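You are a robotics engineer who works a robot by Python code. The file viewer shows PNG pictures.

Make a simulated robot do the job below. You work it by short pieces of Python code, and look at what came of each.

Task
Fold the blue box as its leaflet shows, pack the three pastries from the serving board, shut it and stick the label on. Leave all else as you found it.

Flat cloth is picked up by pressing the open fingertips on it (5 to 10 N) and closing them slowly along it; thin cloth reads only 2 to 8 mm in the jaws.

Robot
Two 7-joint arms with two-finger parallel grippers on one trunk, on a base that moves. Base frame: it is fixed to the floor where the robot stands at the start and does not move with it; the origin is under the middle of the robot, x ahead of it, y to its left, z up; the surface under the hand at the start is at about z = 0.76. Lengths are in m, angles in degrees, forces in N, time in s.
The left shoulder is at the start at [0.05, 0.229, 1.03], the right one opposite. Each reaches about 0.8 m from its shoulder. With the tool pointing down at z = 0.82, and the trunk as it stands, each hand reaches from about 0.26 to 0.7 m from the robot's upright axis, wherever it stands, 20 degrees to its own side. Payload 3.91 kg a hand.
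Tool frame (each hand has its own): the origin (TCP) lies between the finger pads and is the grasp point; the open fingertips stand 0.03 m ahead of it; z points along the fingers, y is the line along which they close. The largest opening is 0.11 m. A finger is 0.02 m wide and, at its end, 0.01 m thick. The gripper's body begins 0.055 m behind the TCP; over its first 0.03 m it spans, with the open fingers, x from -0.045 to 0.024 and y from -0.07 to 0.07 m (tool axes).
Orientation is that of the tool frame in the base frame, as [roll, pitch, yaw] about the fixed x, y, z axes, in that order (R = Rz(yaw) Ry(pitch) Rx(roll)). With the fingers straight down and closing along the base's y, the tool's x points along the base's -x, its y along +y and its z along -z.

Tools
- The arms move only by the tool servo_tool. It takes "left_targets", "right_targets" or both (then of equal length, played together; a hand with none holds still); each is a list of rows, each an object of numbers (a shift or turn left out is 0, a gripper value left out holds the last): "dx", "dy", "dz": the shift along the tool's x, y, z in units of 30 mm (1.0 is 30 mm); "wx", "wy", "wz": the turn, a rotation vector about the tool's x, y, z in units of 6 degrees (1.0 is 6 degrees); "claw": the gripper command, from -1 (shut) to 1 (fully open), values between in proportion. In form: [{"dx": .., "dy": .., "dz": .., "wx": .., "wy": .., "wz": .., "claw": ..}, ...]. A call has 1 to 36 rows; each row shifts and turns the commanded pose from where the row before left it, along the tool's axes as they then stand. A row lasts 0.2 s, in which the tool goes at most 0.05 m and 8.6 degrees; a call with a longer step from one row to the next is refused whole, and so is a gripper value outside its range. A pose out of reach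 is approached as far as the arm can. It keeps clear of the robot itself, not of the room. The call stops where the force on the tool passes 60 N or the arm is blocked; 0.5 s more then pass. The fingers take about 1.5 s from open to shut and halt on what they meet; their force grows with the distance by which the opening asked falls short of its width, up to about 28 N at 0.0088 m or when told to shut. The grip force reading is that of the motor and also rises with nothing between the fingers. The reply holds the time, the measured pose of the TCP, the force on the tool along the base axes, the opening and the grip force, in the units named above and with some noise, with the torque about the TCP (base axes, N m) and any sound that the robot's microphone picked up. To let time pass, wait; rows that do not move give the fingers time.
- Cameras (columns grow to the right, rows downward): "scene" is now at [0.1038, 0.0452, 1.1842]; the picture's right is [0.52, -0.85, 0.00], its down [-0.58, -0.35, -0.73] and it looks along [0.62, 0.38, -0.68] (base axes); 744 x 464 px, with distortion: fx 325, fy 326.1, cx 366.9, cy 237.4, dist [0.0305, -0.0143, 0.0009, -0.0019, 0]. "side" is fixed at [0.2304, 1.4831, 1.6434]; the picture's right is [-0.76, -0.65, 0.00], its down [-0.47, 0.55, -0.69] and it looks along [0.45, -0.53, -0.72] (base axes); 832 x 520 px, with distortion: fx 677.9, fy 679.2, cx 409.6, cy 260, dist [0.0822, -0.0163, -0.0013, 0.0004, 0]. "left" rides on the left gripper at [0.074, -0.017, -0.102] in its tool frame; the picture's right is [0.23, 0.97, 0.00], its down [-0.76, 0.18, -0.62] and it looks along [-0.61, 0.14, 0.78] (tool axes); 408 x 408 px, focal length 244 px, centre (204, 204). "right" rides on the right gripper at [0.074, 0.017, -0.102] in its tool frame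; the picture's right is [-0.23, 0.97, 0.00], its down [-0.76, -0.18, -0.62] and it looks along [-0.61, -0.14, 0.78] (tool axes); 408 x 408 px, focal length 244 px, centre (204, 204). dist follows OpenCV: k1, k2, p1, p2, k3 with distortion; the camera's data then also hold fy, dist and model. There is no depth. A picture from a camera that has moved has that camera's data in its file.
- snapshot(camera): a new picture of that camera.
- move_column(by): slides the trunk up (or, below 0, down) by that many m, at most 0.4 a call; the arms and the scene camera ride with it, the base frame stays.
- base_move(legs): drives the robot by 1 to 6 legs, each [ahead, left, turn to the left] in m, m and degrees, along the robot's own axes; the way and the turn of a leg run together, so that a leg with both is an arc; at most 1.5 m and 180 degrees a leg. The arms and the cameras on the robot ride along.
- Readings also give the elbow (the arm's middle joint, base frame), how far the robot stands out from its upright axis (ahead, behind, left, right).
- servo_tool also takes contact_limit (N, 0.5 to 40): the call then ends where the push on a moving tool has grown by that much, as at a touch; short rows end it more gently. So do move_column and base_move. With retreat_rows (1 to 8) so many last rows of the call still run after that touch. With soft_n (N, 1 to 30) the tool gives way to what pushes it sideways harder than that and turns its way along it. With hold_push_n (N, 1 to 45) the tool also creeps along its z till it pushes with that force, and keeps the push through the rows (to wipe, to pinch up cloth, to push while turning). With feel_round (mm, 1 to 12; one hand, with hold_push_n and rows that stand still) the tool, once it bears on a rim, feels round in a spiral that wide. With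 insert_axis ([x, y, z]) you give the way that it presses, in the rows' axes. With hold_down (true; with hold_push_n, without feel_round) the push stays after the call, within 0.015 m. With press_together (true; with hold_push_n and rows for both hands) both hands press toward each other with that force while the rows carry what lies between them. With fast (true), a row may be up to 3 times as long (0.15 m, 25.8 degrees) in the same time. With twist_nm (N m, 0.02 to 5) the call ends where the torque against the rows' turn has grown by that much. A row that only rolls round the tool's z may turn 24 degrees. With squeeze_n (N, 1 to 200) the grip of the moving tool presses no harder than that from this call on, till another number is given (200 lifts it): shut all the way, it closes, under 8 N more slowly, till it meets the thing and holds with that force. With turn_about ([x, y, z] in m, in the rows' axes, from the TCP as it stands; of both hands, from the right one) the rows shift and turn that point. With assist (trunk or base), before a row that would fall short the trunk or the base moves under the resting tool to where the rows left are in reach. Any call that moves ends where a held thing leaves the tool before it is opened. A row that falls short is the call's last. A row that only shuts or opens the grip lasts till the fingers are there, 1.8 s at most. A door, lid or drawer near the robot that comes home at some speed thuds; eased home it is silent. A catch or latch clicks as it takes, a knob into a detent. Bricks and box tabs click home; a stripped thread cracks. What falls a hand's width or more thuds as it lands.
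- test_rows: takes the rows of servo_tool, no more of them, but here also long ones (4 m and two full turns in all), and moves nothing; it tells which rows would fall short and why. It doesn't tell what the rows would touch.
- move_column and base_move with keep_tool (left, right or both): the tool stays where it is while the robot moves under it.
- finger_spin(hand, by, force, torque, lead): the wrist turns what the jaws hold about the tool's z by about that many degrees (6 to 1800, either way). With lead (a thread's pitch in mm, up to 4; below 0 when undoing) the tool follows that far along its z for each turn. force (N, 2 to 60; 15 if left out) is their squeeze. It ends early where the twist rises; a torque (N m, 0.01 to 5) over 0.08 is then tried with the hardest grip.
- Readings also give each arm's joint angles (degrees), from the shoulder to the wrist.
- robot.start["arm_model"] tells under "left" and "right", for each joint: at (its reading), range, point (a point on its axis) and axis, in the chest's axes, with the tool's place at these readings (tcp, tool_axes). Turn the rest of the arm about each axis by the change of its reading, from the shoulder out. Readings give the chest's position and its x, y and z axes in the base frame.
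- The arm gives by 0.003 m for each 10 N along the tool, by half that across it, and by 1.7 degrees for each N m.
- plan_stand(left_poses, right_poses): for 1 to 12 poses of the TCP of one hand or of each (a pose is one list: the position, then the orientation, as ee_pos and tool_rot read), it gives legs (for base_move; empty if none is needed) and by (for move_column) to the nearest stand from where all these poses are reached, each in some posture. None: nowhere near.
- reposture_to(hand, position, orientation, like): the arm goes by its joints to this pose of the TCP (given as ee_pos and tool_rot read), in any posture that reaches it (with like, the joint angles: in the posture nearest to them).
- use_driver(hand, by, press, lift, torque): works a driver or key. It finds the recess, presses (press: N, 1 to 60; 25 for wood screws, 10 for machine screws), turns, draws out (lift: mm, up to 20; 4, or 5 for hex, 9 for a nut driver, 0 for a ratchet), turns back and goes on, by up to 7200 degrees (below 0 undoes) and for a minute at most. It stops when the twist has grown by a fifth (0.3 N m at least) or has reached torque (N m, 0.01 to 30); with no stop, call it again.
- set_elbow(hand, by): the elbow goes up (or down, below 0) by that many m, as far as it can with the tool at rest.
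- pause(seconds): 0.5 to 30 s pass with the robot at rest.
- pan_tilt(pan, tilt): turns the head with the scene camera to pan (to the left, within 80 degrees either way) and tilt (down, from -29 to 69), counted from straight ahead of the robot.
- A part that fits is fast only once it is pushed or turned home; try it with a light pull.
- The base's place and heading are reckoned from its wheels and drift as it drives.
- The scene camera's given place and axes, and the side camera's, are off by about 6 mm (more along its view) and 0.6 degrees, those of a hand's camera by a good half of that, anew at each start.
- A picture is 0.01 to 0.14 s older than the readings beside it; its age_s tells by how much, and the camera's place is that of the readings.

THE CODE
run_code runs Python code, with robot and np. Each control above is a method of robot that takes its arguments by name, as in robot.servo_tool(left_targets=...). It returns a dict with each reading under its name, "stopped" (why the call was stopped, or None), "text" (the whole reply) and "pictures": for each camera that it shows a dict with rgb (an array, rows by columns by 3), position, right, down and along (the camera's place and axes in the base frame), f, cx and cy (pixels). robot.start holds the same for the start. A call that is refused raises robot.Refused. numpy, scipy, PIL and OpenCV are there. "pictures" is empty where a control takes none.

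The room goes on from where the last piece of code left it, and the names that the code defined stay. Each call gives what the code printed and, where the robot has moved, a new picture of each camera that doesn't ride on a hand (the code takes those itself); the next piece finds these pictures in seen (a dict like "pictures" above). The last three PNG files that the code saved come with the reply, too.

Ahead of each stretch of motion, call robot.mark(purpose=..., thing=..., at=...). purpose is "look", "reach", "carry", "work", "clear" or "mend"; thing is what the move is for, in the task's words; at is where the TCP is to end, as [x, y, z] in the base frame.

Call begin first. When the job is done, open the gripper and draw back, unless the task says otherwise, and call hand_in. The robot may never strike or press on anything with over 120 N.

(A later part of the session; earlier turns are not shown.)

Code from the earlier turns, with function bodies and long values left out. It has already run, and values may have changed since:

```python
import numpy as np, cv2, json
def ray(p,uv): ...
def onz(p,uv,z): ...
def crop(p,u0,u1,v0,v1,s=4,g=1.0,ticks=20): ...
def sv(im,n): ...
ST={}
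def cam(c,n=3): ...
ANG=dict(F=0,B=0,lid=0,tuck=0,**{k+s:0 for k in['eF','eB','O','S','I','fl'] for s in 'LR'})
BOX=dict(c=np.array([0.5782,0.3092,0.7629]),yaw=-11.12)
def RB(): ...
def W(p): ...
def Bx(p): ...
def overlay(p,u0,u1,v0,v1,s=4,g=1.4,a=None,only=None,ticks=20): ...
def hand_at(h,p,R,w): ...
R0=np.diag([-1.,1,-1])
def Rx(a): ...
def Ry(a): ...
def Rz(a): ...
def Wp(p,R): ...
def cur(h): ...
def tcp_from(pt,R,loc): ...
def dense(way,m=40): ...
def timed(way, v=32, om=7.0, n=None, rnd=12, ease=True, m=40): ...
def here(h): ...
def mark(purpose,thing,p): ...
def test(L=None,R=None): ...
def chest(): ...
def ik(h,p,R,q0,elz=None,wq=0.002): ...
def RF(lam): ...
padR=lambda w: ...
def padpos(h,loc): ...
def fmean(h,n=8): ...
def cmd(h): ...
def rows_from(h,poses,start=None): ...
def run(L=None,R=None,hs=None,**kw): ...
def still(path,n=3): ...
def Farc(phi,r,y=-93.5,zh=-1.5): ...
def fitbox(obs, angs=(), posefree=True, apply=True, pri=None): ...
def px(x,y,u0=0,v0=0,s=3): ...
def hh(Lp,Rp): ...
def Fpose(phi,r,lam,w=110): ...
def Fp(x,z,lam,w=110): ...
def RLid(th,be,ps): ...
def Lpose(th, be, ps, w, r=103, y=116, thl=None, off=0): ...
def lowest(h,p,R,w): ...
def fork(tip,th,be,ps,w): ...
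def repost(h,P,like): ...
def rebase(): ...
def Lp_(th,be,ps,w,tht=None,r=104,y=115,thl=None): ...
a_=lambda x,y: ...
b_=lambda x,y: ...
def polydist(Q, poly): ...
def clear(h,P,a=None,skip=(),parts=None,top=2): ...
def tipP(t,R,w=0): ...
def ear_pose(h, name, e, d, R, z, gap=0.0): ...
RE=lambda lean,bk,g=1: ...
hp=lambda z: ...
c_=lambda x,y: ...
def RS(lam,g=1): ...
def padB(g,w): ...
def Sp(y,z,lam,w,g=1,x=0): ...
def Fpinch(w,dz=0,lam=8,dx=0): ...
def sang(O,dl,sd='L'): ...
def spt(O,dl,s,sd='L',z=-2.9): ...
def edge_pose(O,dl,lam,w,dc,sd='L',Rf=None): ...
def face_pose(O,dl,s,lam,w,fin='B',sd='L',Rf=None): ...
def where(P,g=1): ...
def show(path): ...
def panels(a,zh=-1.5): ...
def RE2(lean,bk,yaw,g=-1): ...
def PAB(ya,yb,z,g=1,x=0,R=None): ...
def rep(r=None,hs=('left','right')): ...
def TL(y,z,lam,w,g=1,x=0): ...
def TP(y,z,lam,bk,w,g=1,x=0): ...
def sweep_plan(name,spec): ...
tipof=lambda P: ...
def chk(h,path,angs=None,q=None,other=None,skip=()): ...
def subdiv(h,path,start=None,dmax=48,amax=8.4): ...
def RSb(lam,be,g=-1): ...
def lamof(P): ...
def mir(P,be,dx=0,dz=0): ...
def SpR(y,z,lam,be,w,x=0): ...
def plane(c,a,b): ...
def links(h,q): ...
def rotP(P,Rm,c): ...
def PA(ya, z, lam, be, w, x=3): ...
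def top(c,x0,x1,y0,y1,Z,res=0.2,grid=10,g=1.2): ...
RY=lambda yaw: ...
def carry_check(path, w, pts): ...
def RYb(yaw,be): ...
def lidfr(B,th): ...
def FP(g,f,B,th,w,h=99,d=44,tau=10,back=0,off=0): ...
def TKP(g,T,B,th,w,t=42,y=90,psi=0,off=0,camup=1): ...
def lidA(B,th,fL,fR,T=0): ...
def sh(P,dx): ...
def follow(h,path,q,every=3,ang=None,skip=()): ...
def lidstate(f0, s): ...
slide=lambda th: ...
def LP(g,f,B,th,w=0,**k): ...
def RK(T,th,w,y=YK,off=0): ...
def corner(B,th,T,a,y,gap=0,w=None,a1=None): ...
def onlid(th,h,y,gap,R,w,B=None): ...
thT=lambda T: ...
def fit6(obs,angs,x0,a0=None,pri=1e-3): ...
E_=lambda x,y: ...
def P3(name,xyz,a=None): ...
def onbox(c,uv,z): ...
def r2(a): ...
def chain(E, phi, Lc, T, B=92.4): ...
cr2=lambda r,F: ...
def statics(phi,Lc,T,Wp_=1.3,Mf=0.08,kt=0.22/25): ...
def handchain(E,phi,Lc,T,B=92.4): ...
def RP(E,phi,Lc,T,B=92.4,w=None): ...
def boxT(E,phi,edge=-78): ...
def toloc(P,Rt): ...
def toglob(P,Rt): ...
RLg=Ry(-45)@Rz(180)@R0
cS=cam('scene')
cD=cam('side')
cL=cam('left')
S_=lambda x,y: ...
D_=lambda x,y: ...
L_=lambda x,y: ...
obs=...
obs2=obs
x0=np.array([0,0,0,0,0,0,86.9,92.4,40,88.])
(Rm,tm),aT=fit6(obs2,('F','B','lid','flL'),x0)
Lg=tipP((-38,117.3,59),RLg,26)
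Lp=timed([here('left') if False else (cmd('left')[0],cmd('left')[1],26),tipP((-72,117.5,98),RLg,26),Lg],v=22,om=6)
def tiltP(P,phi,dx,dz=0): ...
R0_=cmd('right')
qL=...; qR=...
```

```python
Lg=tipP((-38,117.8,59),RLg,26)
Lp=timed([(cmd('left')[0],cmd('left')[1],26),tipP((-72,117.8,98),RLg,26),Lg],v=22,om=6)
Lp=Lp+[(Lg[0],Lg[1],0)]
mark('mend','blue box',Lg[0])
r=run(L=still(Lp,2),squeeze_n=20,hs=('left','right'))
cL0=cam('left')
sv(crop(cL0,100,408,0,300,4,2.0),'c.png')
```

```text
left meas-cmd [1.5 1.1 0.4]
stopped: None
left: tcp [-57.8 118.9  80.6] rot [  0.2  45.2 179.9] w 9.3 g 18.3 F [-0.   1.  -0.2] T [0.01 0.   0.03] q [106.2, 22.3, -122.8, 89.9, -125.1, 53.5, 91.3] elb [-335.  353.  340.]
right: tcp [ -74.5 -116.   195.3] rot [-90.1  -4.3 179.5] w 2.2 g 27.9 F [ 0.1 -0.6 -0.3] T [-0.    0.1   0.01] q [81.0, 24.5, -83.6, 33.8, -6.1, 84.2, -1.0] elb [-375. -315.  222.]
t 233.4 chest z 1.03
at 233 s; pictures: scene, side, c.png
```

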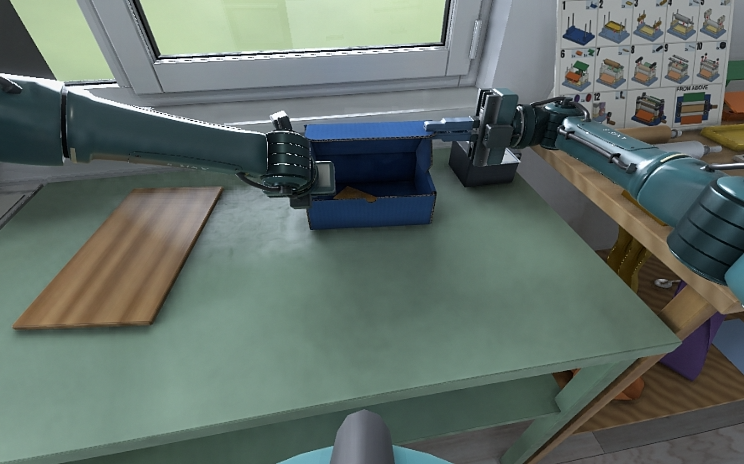

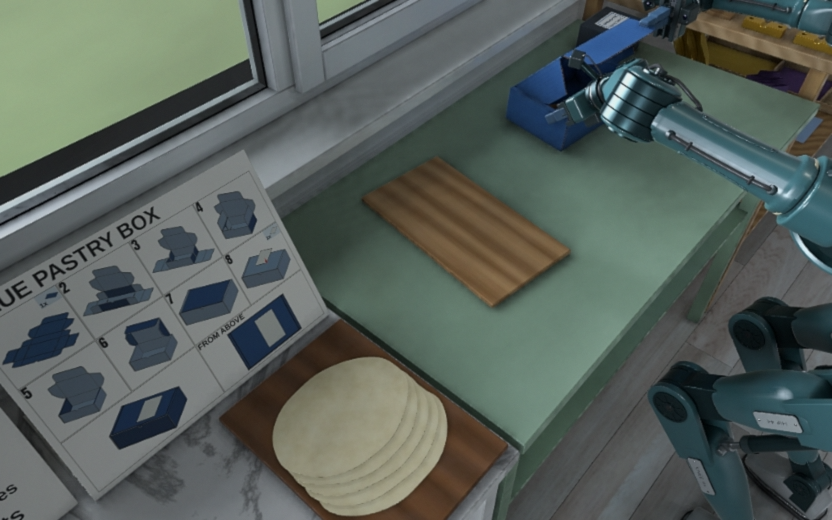

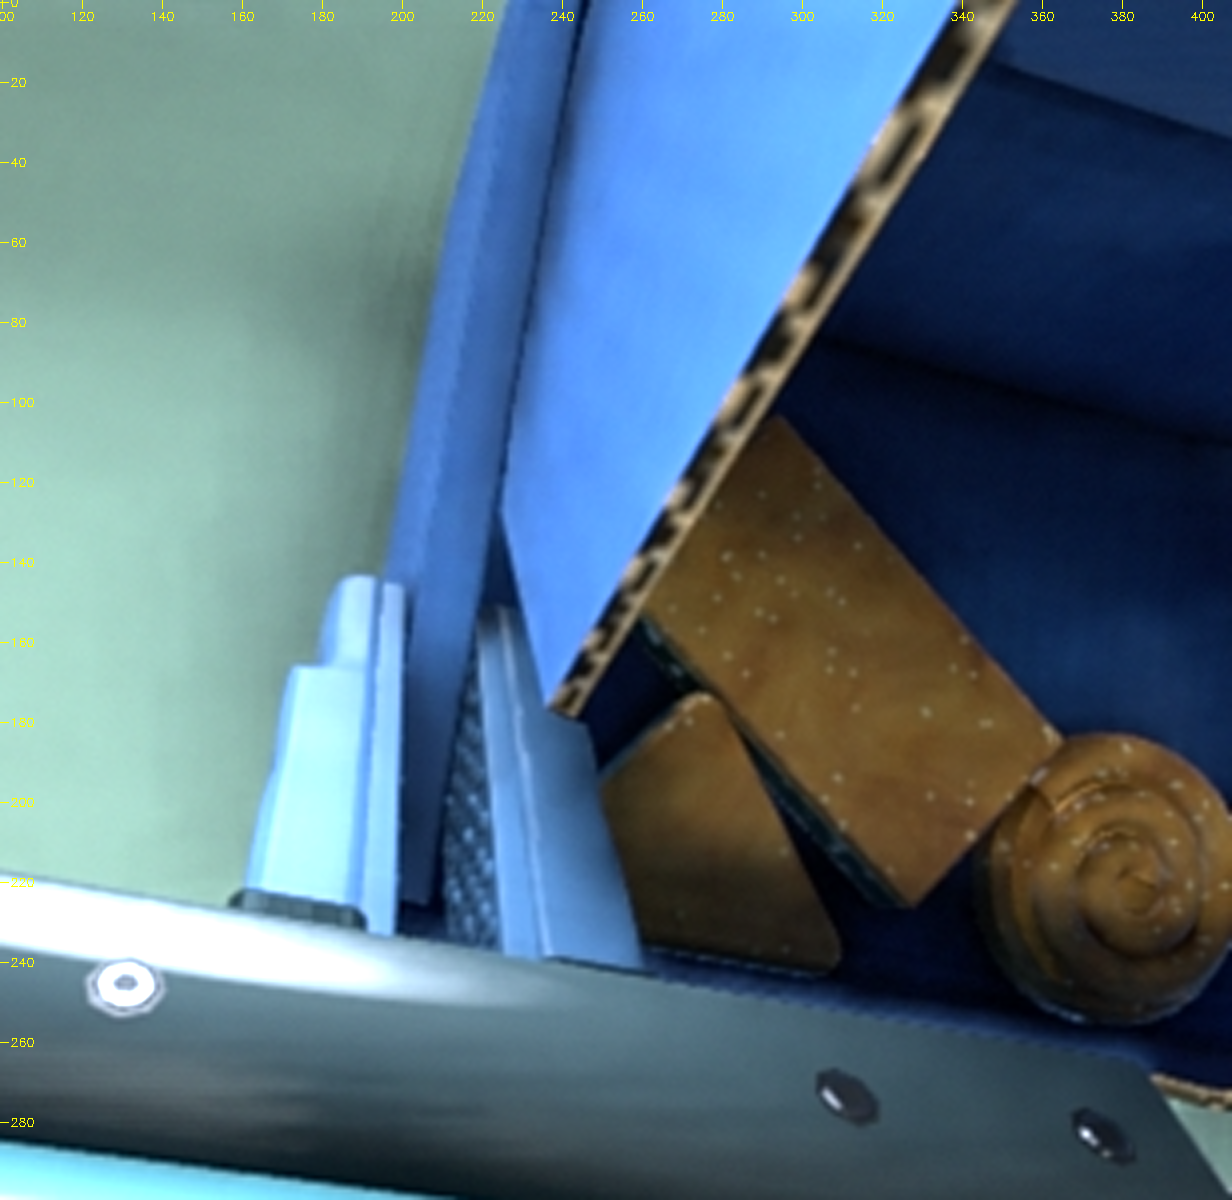

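```python
C_=lambda x,y:px(x,y,100,0,4)
for nm,uv,z in(('tri r',(835,965),22),('apex',(705,692),22),('tri l',(600,770),22),('base',(645,945),22),('swirl near',(1100,1022),15)):
    print(nm,np.round(Bx(onz(cL0,[C_(*uv)],BOX['c'][2]+z/1000)[0]),1))
def brown(c):
    im=cv2.GaussianBlur(np.asarray(c['rgb'],np.float32),(0,0),1.0); m=(im[...,0]>im[...,2]*1.4+4)&(im[...,0]>im[...,1]*1.1)
    m[:,:250]=0; m[262:]=0; m=cv2.morphologyEx(m.astype(np.uint8),cv2.MORPH_OPEN,np.ones((9,9),np.uint8)).astype(bool)
    low=lambda a,b: (np.nonzero(m[:,a:b].any(1))[0].max() if m[:,a:b].any() else 0)
    return low(270,305),low(360,400),int(m.sum())
b0=brown(cL0); print(b0)
Lg0=cmd('left'); Rg0=cmd('right')
def both(seq): return [tiltP((Lg0[0],Lg0[1],None),*x) for x in seq],[tiltP((Rg0[0],Rg0[1],None),*x) for x in seq]
N=13; u=np.arange(1,N+1)/N; S=u*u*(3-2*u)
seq=[(23*s**1.3,-166*s) for s in S]
Lp,Rp=both(seq)
mark('mend','blue box with the pastries',Lp[-1][0])
r=run(L=Lp,R=Rp)
cL1=cam('left',1); print(brown(cL1))
sv(crop(cL1,100,408,0,300,4,2.0),'c.png')
```

```text
tri r [-74.4  21.6  22. ]
apex [-24.   56.3  22. ]
tri l [-43.9  76.   22. ]
base [-76.6  62.1  22. ]
swirl near [-77.  -46.8  15. ]
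(np.int64(217), np.int64(238), 9701)
left meas-cmd [1.6 1.  0.2]
right meas-cmd [ 1.6 -1.8 -1.7]
stopped: None
left: tcp [-180.2  118.8  127.4] rot [ -0.2  22.4 179.6] w 9.3 g 18.0 F [-0.9  2.7 -1.9] T [-0.02 -0.14 -0.15] q [116.9, 28.4, -116.3, 105.0, -92.9, 67.2, 79.6] elb [-362.  385.  380.]
right: tcp [-149.9 -115.9  239.1] rot [-89.9 -27.6 179.5] w 2.2 g 27.9 F [ 0.9 -1.4  0.2] T [-0.01  0.11  0.02] q [86.6, 44.9, -89.3, 71.7, -0.9, 66.5, 25.0] elb [-437. -404.  250.]
t 236.3 chest z 1.0288
(np.int64(192), np.int64(240), 7589)
at 236 s; pictures: scene, side, c.png
```

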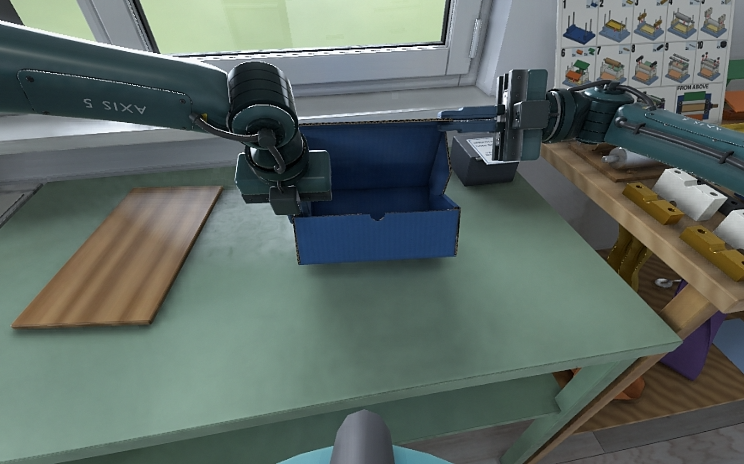

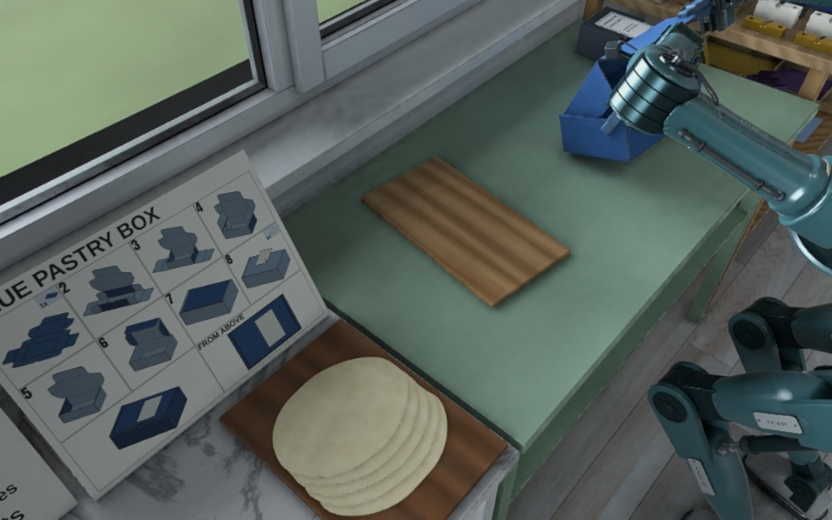

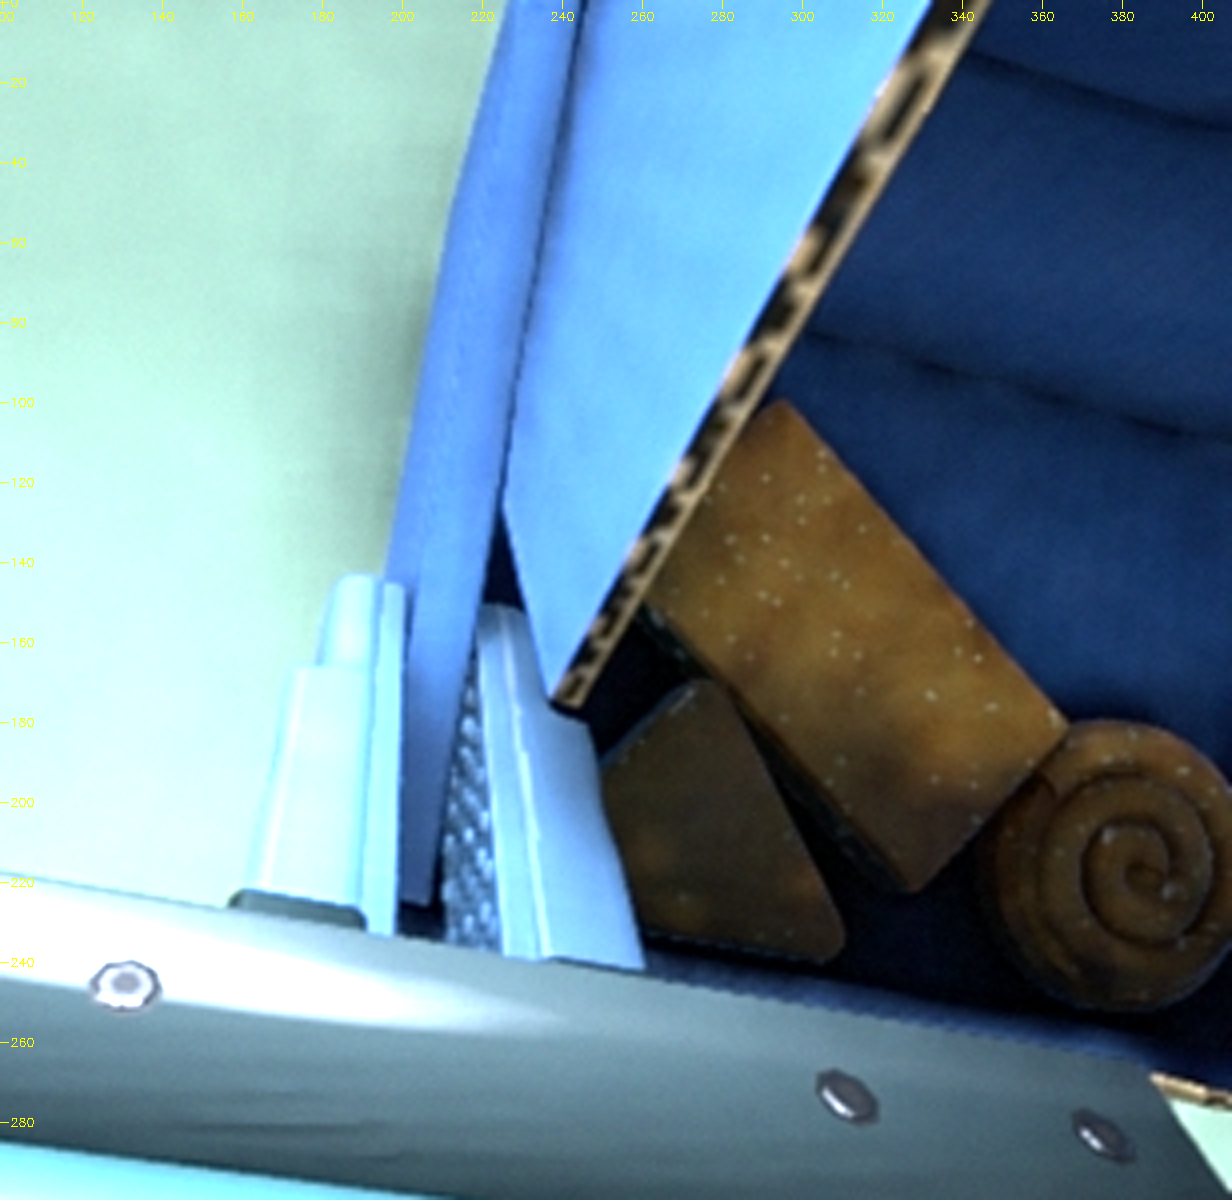

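```python
def swtop(c):
    im=cv2.GaussianBlur(np.asarray(c['rgb'],np.float32),(0,0),1.2); d=(im[:262,378:390,0]-im[:262,378:390,2]).mean(1)
    k=np.nonzero(d[60:]>4)[0]; return 60+int(k[0]) if len(k) else -1
s0=swtop(cL1); print(swtop(cL0),s0)
phi=23
while phi<44:
    seq=[(phi+2,-166),(phi+4,-166),(phi+4,-166),(phi+4,-166)]; phi+=4
    Lp,Rp=both(seq); r=run(L=Lp,R=Rp,hs=('left',))
    cL2=cam('left',1); s1=swtop(cL2); print('phi',phi,'swirl top',s1)
    if s0-s1>6 or s1<0 or r.get('stopped'): break
cL2=cam('left',2); print(swtop(cL2))
sv(crop(cL2,100,408,0,300,4,2.0),'c.png')
```

```text
185 182
left meas-cmd [1.3 0.2 0.8]
right meas-cmd [ 1.  -2.5 -0.9]
stopped: None
left: tcp [-171.2  118.   134.2] rot [ -0.1  18.4 179.6] w 9.3 g 17.9 F [-0.2  2.3 -1.5] T [-0.03 -0.09 -0.01] q [115.9, 27.7, -114.6, 99.6, -86.9, 69.3, 73.3] elb [-358.  383.  382.]
t 237.2 chest z 1.0288
phi 27 swirl top 115
115
at 237 s; pictures: scene, side, c.png
```

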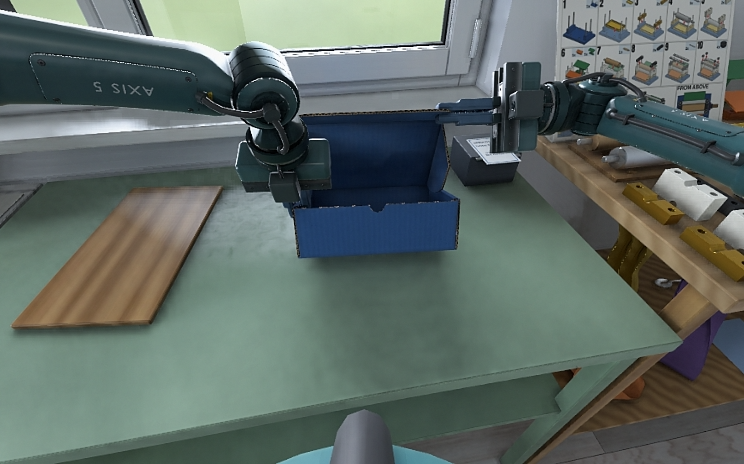

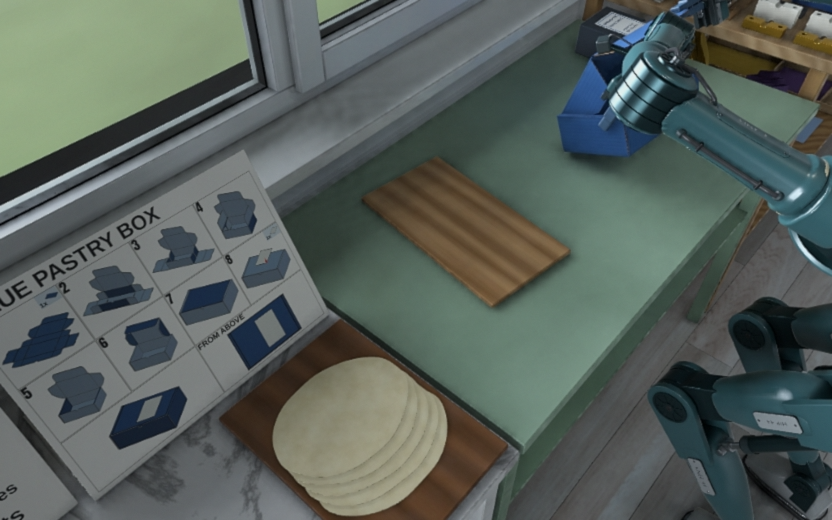

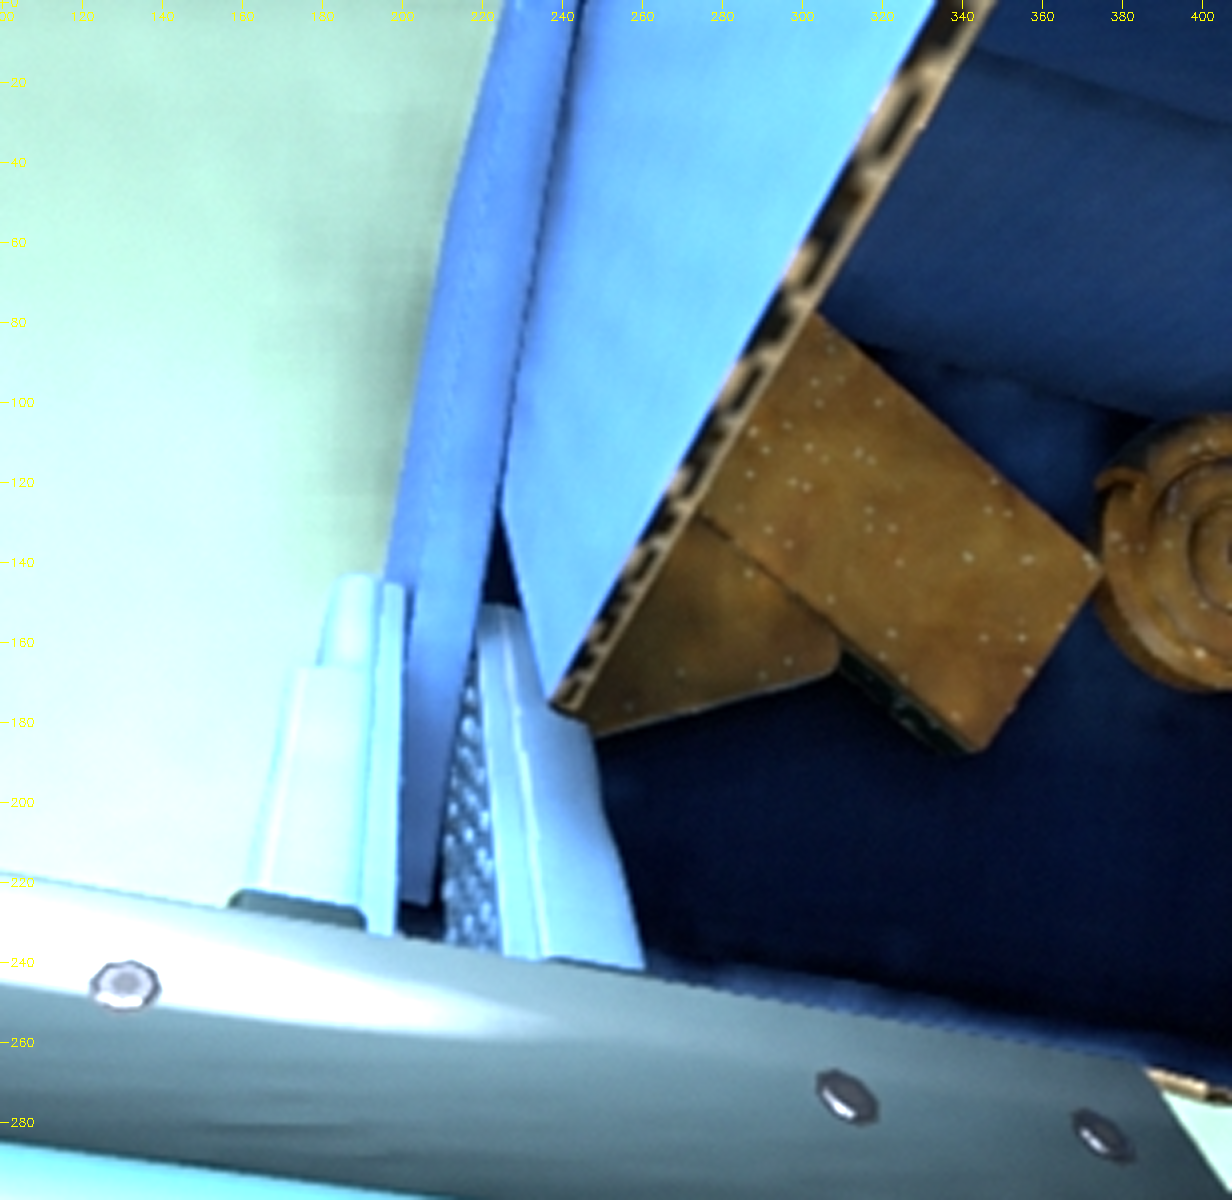

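```python
for nm,uv,z in(('tri r',(838,660),22),('tri base',(600,738),22),('tri side',(705,512),22),('obl r',(1102,572),25),('obl near',(980,752),25),('obl far',(820,310),25),('swirl left',(1100,560),22),('swirl near',(1220,690),15),('swirl far',(1228,415),22),('swirl c',(1245,550),25)):
    print(nm,np.round(Bx(onz(cL0,[C_(*uv)],BOX['c'][2]+z/1000)[0]),1))
for nm,uv,z in(('swirl left',(985,860),22),('swirl near',(1100,1022),15),('swirl far',(1110,735),22),('swirl c',(1140,885),25)):
    print(nm,np.round(Bx(onz(cL0,[C_(*uv)],BOX['c'][2]+z/1000)[0]),1))
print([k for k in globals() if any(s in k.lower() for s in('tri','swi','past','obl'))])
cR=cam('right'); sv(crop(cR,0,408,0,408,3,2.0),'b.png')
```

```text
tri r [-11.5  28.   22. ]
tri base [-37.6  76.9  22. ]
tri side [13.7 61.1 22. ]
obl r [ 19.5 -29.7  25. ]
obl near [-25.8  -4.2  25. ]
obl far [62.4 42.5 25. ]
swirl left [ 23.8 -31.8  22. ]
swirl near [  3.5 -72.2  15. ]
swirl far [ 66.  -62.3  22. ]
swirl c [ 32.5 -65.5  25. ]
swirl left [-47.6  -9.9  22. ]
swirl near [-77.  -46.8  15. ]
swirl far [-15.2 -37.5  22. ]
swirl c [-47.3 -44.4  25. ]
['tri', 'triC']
at 237 s; pictures: b.png
```

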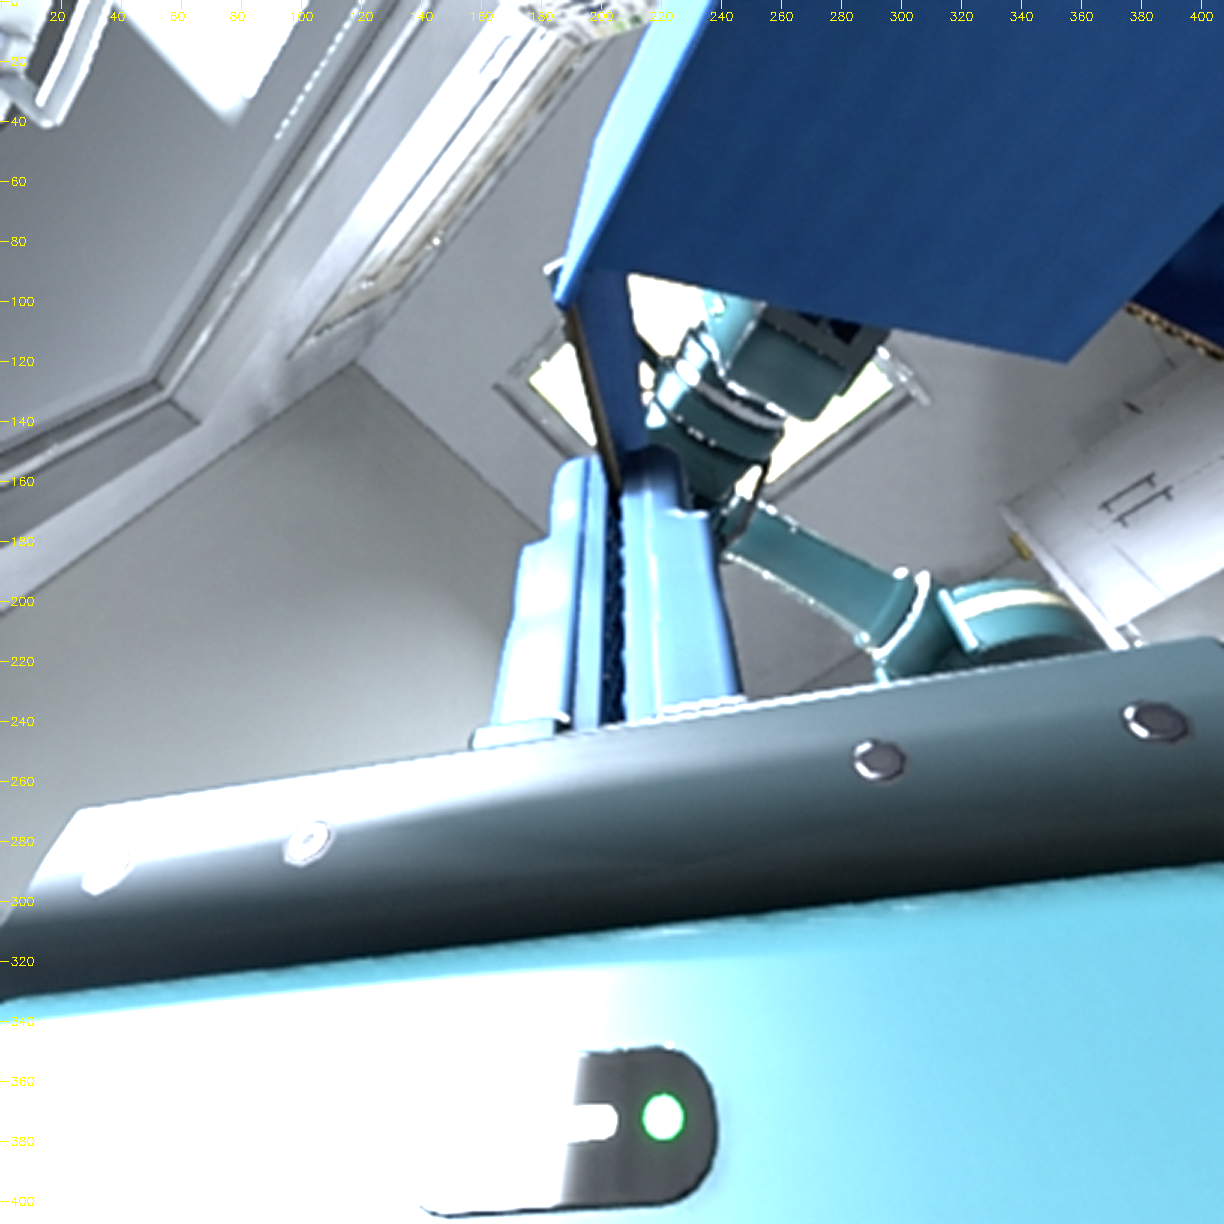

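```python
sv(crop(cR,160,400,0,170,5,2.0),'b.png')
pr,Rr=cur('right')
def intool(c,uv,z,pose=None):
    p_,R_=pose or cur('right'); o=R_.T@(Bx(np.array(c['position']))-p_); v=R_.T@(RB().T@ray(c,uv)[0]); return o+v*(z-o[2])/v[2]
R3=lambda x,y:px(x,y,0,0,3)
for nm,uv in(('lid corner',(560,305)),('flap corner',(1067,360)),('flap edge',(630,272)),('lid edge',(597,143)),('lid edge2',(655,10)),('tuck edge',(615,485))):
    print(nm,[np.round(intool(cR,[R3(*uv)],z),1) for z in(3,6,9)])
```

```text
lid corner [array([47.7,  0.9,  3. ]), array([46.9,  0.5,  6. ]), array([46.1,  0.1,  9. ])]
flap corner [array([24.2, 70.1,  3. ]), array([22.8, 71.6,  6. ]), array([21.3, 73.2,  9. ])]
flap edge [array([49.7, 11.2,  3. ]), array([49. , 11.1,  6. ]), array([48.2, 11. ,  9. ])]
lid edge [array([64.9, 10.4,  3. ]), array([64.6, 10.2,  6. ]), array([64.3, 10.1,  9. ])]
lid edge2 [array([75.6, 19.6,  3. ]), array([75.6, 19.7,  6. ]), array([75.7, 19.8,  9. ])]
tuck edge [array([18.8,  2.2,  3. ]), array([17.2,  1.8,  6. ]), array([15.7,  1.4,  9. ])]
at 237 s; pictures: b.png
```

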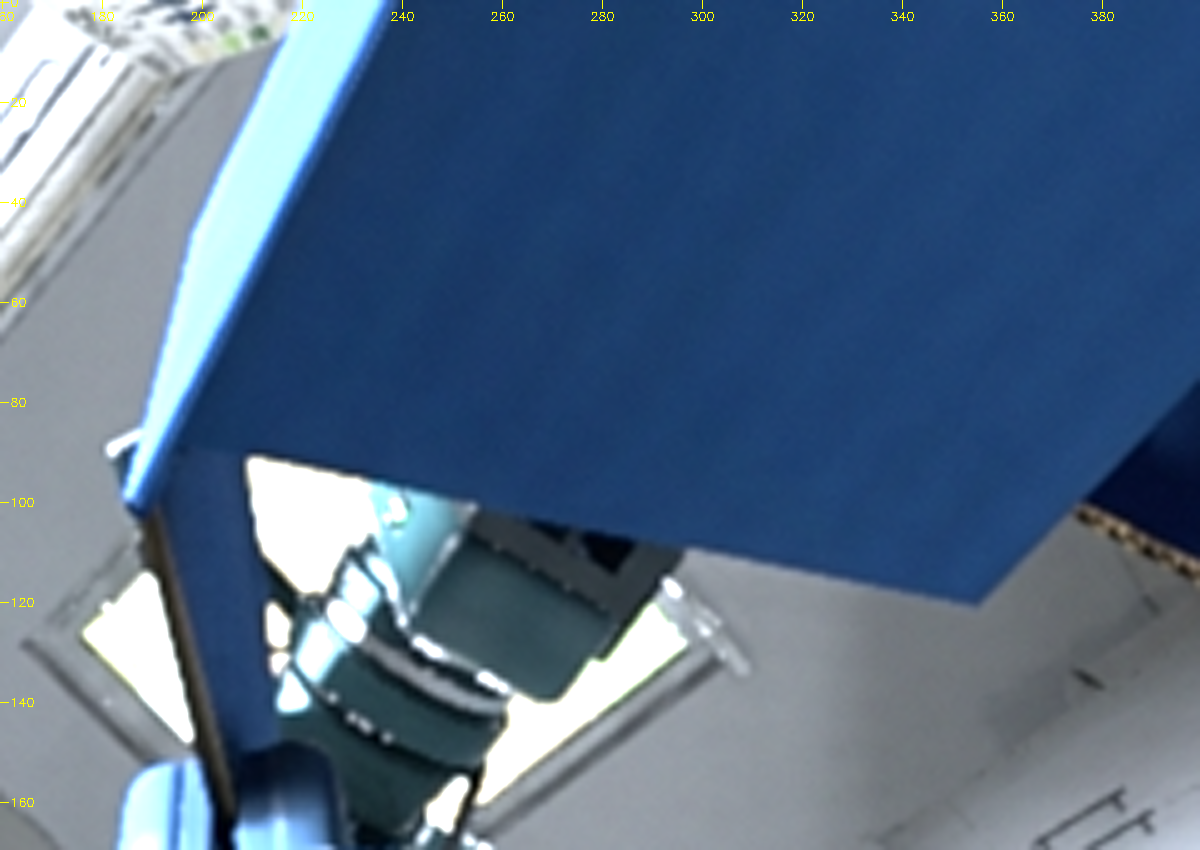

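```python
def flatP(P,s):
    # s=0: tilted 27; s=1: flat (rear lowered by 2 deg)
    Q=rotP((P[0],P[1],None),Ry(2.0*s),(-78,0,-3)); return tiltP(Q,27*(1-s),-166)
N=7; u=np.arange(1,N+1)/N; S=u*u*(3-2*u)
LpF=[flatP(Lg0,s) for s in S]; RpF=[flatP(Rg0,s) for s in S]
# new frame: box moved by -166
BOXfar=dict(c=BOX['c'].copy(),yaw=BOX['yaw'])
BOX['c']=W(np.array([-166.,0,0])).reshape(3).copy()
LpF=[sh(P,166) for P in LpF]; RpF=[sh(P,166) for P in RpF]
print(cmd('left')[0],LpF[0][0],LpF[-1][0],cmd('right')[0],RpF[-1][0])
TK=46.5
def gpos(T,th,B):
    H,u,n=lidfr(B,th); a=np.radians(th+T); return H+150*u+TK*np.array([np.cos(a),0,np.sin(a)])
Rland=RpF[-1]; tdir=np.degrees(np.arctan2(-Rland[1][2,0],-Rland[1][0,0]))%360
print('tuck dir',tdir,'model',gpos(43,tdir-43,93),'expected meas',Rland[0]+np.array([1.5,-1.7,-1.5]))
th_l=tdir-43
def RG(T,th,B=93,w=None): return (Rland[0]+gpos(T,th,B)-gpos(43,th_l,93),Ry(-(th+T-tdir))@Rland[1],w)
Lf=LpF[-1]; tf=tipof((Lf[0],Lf[1],0))
RH=Rz(270)@R0
way=[(Lf[0],Lf[1],26),tipP((tf[0]-30,119.5,tf[2]+32),Lf[1],26),tipP((-68,170,108),Ry(-32)@Rz(195)@R0,16),tipP((-20,178,118),Ry(-12)@Rz(240)@R0,0),tipP((15,135,112),RH,0),tipP((15,126.5,94),RH,0)]
Lp2=timed(way,v=28,om=7.5,rnd=18); n=len(Lp2)
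u=np.clip((np.arange(1,n+1)-5)/(n-7),0,1); S=u*u*(3-2*u); ths=th_l+(148-th_l)*S
Rp2=[RG(43,t) for t in ths]
angs=[lidA(93,t,88,88,43) for t in ths]
q=ik('left',Lf[0],Lf[1],[95,34,-106,126,-140,85,104])[0]
q=chk('left',Lp2,angs,q=q)
follow('right',Rp2,ST['right_joint angles'])
```

```text
[ -6.4799 117.8    133.437 ] [ -9.8827 117.8    131.0833] [-56.3205 117.8     79.5069] [  31.6479 -114.1864  244.6624] [ -68.7709 -114.1864  196.4248]
tuck dir 173.79993409950347 model [-71.2708   0.     193.9659] expected meas [ -67.2709 -115.8864  194.9248]
0 [-44. 118.  66.] 26 [(7.0, 'IL', 'fp'), (8.4, 'SL', 'fp')] low 59  [  96.   34. -104.  127. -135.   86.  103.] 0.0 [-181.  412.  290.]
1 [-58. 120.  82.] 26 [(5.2, 'IL', 'fp'), (6.6, 'SL', 'fp')] low 75  [  98.   34. -103.  130. -133.   88.  104.] 0.0 [-183.  414.  299.]
2 [-66. 132.  94.] 24 [(10.9, 'SL', 'fp'), (12.3, 'OL', 'fp')] low 87  [  99.   37. -100.  132. -128.   89.  104.] 0.0 [-191.  428.  304.]
3 [-67. 151. 101.] 20 [(5.7, 'tuck', 'body'), (21.1, 'flL', 'fp')] low 93  [ 100.   42.  -98.  131. -121.   87.  104.] 0.0 [-205.  449.  305.]
4 [-67. 167. 107.] 16 [(15.5, 'tuck', 'body'), (37.2, 'SL', 'fp')] low 99  [ 100.   46.  -95.  130. -115.   86.  104.] 0.0 [-217.  465.  306.]
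5 [-61. 172. 109.] 14 [(15.8, 'tuck', 'body'), (40.5, 'flL', 'fp')] low 102  [ 100.   46.  -94.  127. -111.   87.  107.] 0.0 [-216.  465.  306.]
6 [-54. 173. 111.] 11 [(8.7, 'tuck', 'body'), (36.8, 'lid', 'body')] low 104  [ 100.   45.  -93.  123. -108.   88.  111.] 0.0 [-214.  461.  306.]
7 [-47. 174. 112.] 9 [(9.4, 'tuck', 'body'), (30.8, 'lid', 'body')] low 106  [ 100.   44.  -92.  119. -105.   89.  114.] 0.0 [-211.  458.  305.]
8 [-40. 176. 113.] 7 [(15.1, 'tuck', 'body'), (24.9, 'lid', 'body')] low 108  [  99.   43.  -91.  115. -102.   89.  117.] 0.0 [-208.  454.  305.]
9 [-33. 177. 115.] 5 [(26.0, 'tuck', 'body'), (27.1, 'lid', 'body')] low 110  [ 99.  42. -90. 111. -99.  90. 120.] 0.0 [-206.  451.  304.]
10 [-27. 177. 116.] 2 [(34.7, 'lid', 'body'), (35.7, 'tuck', 'body')] low 113  [ 99.  42. -89. 107. -96.  90. 123.] 0.0 [-204.  448.  303.]
11 [-20. 176. 117.] 0 [(42.9, 'lid', 'body'), (44.8, 'tuck', 'body')] low 115  [ 98.  41. -88. 103. -93.  91. 127.] 0.0 [-200.  443.  302.]
12 [-12. 169. 117.] 0 [(44.3, 'lid', 'fp'), (44.5, 'lid', 'body')] low 114  [ 98.  38. -88.  98. -92.  92. 131.] 0.0 [-191.  429.  302.]
13 [ -4. 159. 115.] 0 [(35.2, 'flL', 'fp'), (36.7, 'lid', 'fp')] low 114  [ 98.  34. -88.  93. -90.  93. 136.] 0.0 [-183.  413.  302.]
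14 [  3. 150. 114.] 0 [(26.8, 'flL', 'fp'), (28.3, 'lid', 'fp')] low 113  [ 97.  31. -88.  88. -88.  94. 140.] 0.0 [-175.  398.  302.]
15 [ 11. 140. 112.] 0 [(18.5, 'flL', 'fp'), (18.8, 'flL', 'fm')] low 112  [ 97.  28. -88.  82. -86.  95. 144.] 0.0 [-169.  382.  300.]
16 [ 15. 132. 104.] 0 [(9.7, 'flL', 'fm'), (9.9, 'flL', 'fp')] low 104  [ 96.  26. -88.  79. -86.  95. 147.] 0.0 [-165.  371.  296.]
17 [ 15. 126.  94.] 0 [(4.4, 'flL', 'fm'), (4.6, 'flL', 'fp')] low 94  [ 95.  25. -89.  79. -86.  94. 147.] 0.0 [-163.  368.  292.]
  right 0 [-69. -84. 196.] [ 77.  58. -85.  95.  -4.  57.  -0.] 0.0 [-332. -449.  227.]
  right 3 [-69. -84. 196.] [ 77.  58. -85.  95.  -4.  57.  -0.] 0.0 [-332. -449.  227.]
  right 6 [-72. -84. 193.] [ 76.  59. -85.  96.  -4.  57.  -2.] 0.0 [-334. -450.  226.]
  right 9 [-83. -84. 177.] [ 73.  60. -84.  98.  -5.  56. -10.] 0.0 [-342. -453.  218.]
  right 12 [-93. -84. 158.] [ 69.  61. -83.  99.  -5.  56. -19.] 0.0 [-349. -455.  209.]
  right 15 [-97. -84. 149.] [ 67.  61. -82.  99.  -6.  56. -23.] 0.0 [-352. -456.  205.]
  right 17 [-97. -84. 149.] [ 67.  61. -82.  99.  -6.  56. -23.] 0.0 [-352. -456.  205.]
at 237 s; pictures: none, as the robot has not moved
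```

```python
way=[(Lf[0],Lf[1],26),tipP((tf[0]-30,119,tf[2]+31),Lf[1],26),tipP((-66,176,98),Ry(-42)@Rz(184)@R0,16),tipP((-20,182,116),Ry(-14)@Rz(236)@R0,0),tipP((15,136,112),RH,0),tipP((15,127.5,96),RH,0)]
Lp2=timed(way,v=30,om=8.0,rnd=16); n=len(Lp2)
u=np.clip((np.arange(1,n+1)-6)/(n-8),0,1); S=u*u*(3-2*u); ths=th_l+(148-th_l)*S
Rp2=[RG(43,t) for t in ths]; angs=[lidA(93,t,88,88,43) for t in ths]
cl=[clear('left',P,a,top=1)[0] for P,a in zip(Lp2,angs)]; print(n,cl)
assert min(c[0] for c in cl[2:-1])>6
mark('mend','blue box',Lf[0])
r=run(L=LpF+[(Lf[0],Lf[1],None),(Lf[0],Lf[1],26)],R=RpF+[RpF[-1]]*2)
assert not r.get('stopped')
mark('reach','left wall of the blue box, to hold it down',Lp2[-1][0])
r=run(L=still(Lp2,1),R=still(Rp2,1))
cS=cam('scene'); cD=cam('side'); cR=cam('right'); cL=cam('left')
ANG.update(lidA(93,148,88,88,43))
sv(overlay(cS,260,500,120,320,5,1.4),'a.png'); sv(overlay(cD,520,740,20,220,5,1.8),'b.png')
sv(np.hstack([overlay(cL,0,408,0,300,2,1.8),overlay(cR,0,408,0,300,2,1.8)]),'c.png')
```

```text
18 [(7.1, 'IL', 'fp'), (4.5, 'IL', 'fp'), (9.0, 'SL', 'fp'), (26.3, 'tuck', 'body'), (24.7, 'tuck', 'body'), (22.8, 'tuck', 'body'), (18.4, 'tuck', 'body'), (11.8, 'tuck', 'body'), (10.4, 'tuck', 'body'), (17.8, 'tuck', 'body'), (29.2, 'lid', 'body'), (39.4, 'lid', 'body'), (42.0, 'lid', 'body'), (37.8, 'flL', 'fp'), (29.2, 'flL', 'fp'), (20.7, 'flL', 'fp'), (11.6, 'flL', 'fm'), (5.4, 'flL', 'fm')]
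left meas-cmd [ 1.9 -0.3 -1.3]
right meas-cmd [ 1.1 -0.1 -2.5]
stopped: None
left: tcp [-54.5 117.5  78.2] rot [  0.   43.2 179.8] w 25.9 g 0.0 F [-0.4  1.5  0.7] T [0.01 0.02 0.03] q [114.0, 26.0, -125.3, 125.1, -131.1, 70.5, 115.6] elb [-183.  375.  373.]
right: tcp [ -67.7 -114.3  193.9] rot [-89.8  -6.4 179.2] w 2.2 g 28.3 F [ 0.5 -1.3  0. ] T [ 0.01  0.11 -0.04] q [76.3, 58.4, -84.6, 95.0, -4.1, 56.7, -0.3] elb [-330. -450.  228.]
t 239.3 chest z 1.03
left meas-cmd [ 1.5 -0.  -1.1]
right meas-cmd [ 0.5 -0.9 -1.7]
stopped: None
left: tcp [ 16.5 127.5 124.9] rot [  0.1   0.  -90.2] w 0.0 g 0.0 F [-0.7 -0.5  0. ] T [ 0.02  0.   -0.03] q [109.4, 22.9, -112.2, 78.4, -69.5, 80.2, 143.9] elb [-175.  357.  359.]
right: tcp [ -96.9 -115.1  146.8] rot [-90.   10.6 179.3] w 2.2 g 28.2 F [-0.1 -0.4 -0.2] T [ 0.04  0.12 -0.04] q [67.2, 61.3, -82.6, 99.4, -5.4, 55.2, -23.7] elb [-353. -457.  207.]
t 243.4 chest z 1.0313
at 243 s; pictures: scene, side, a.png, b.png, c.png
```

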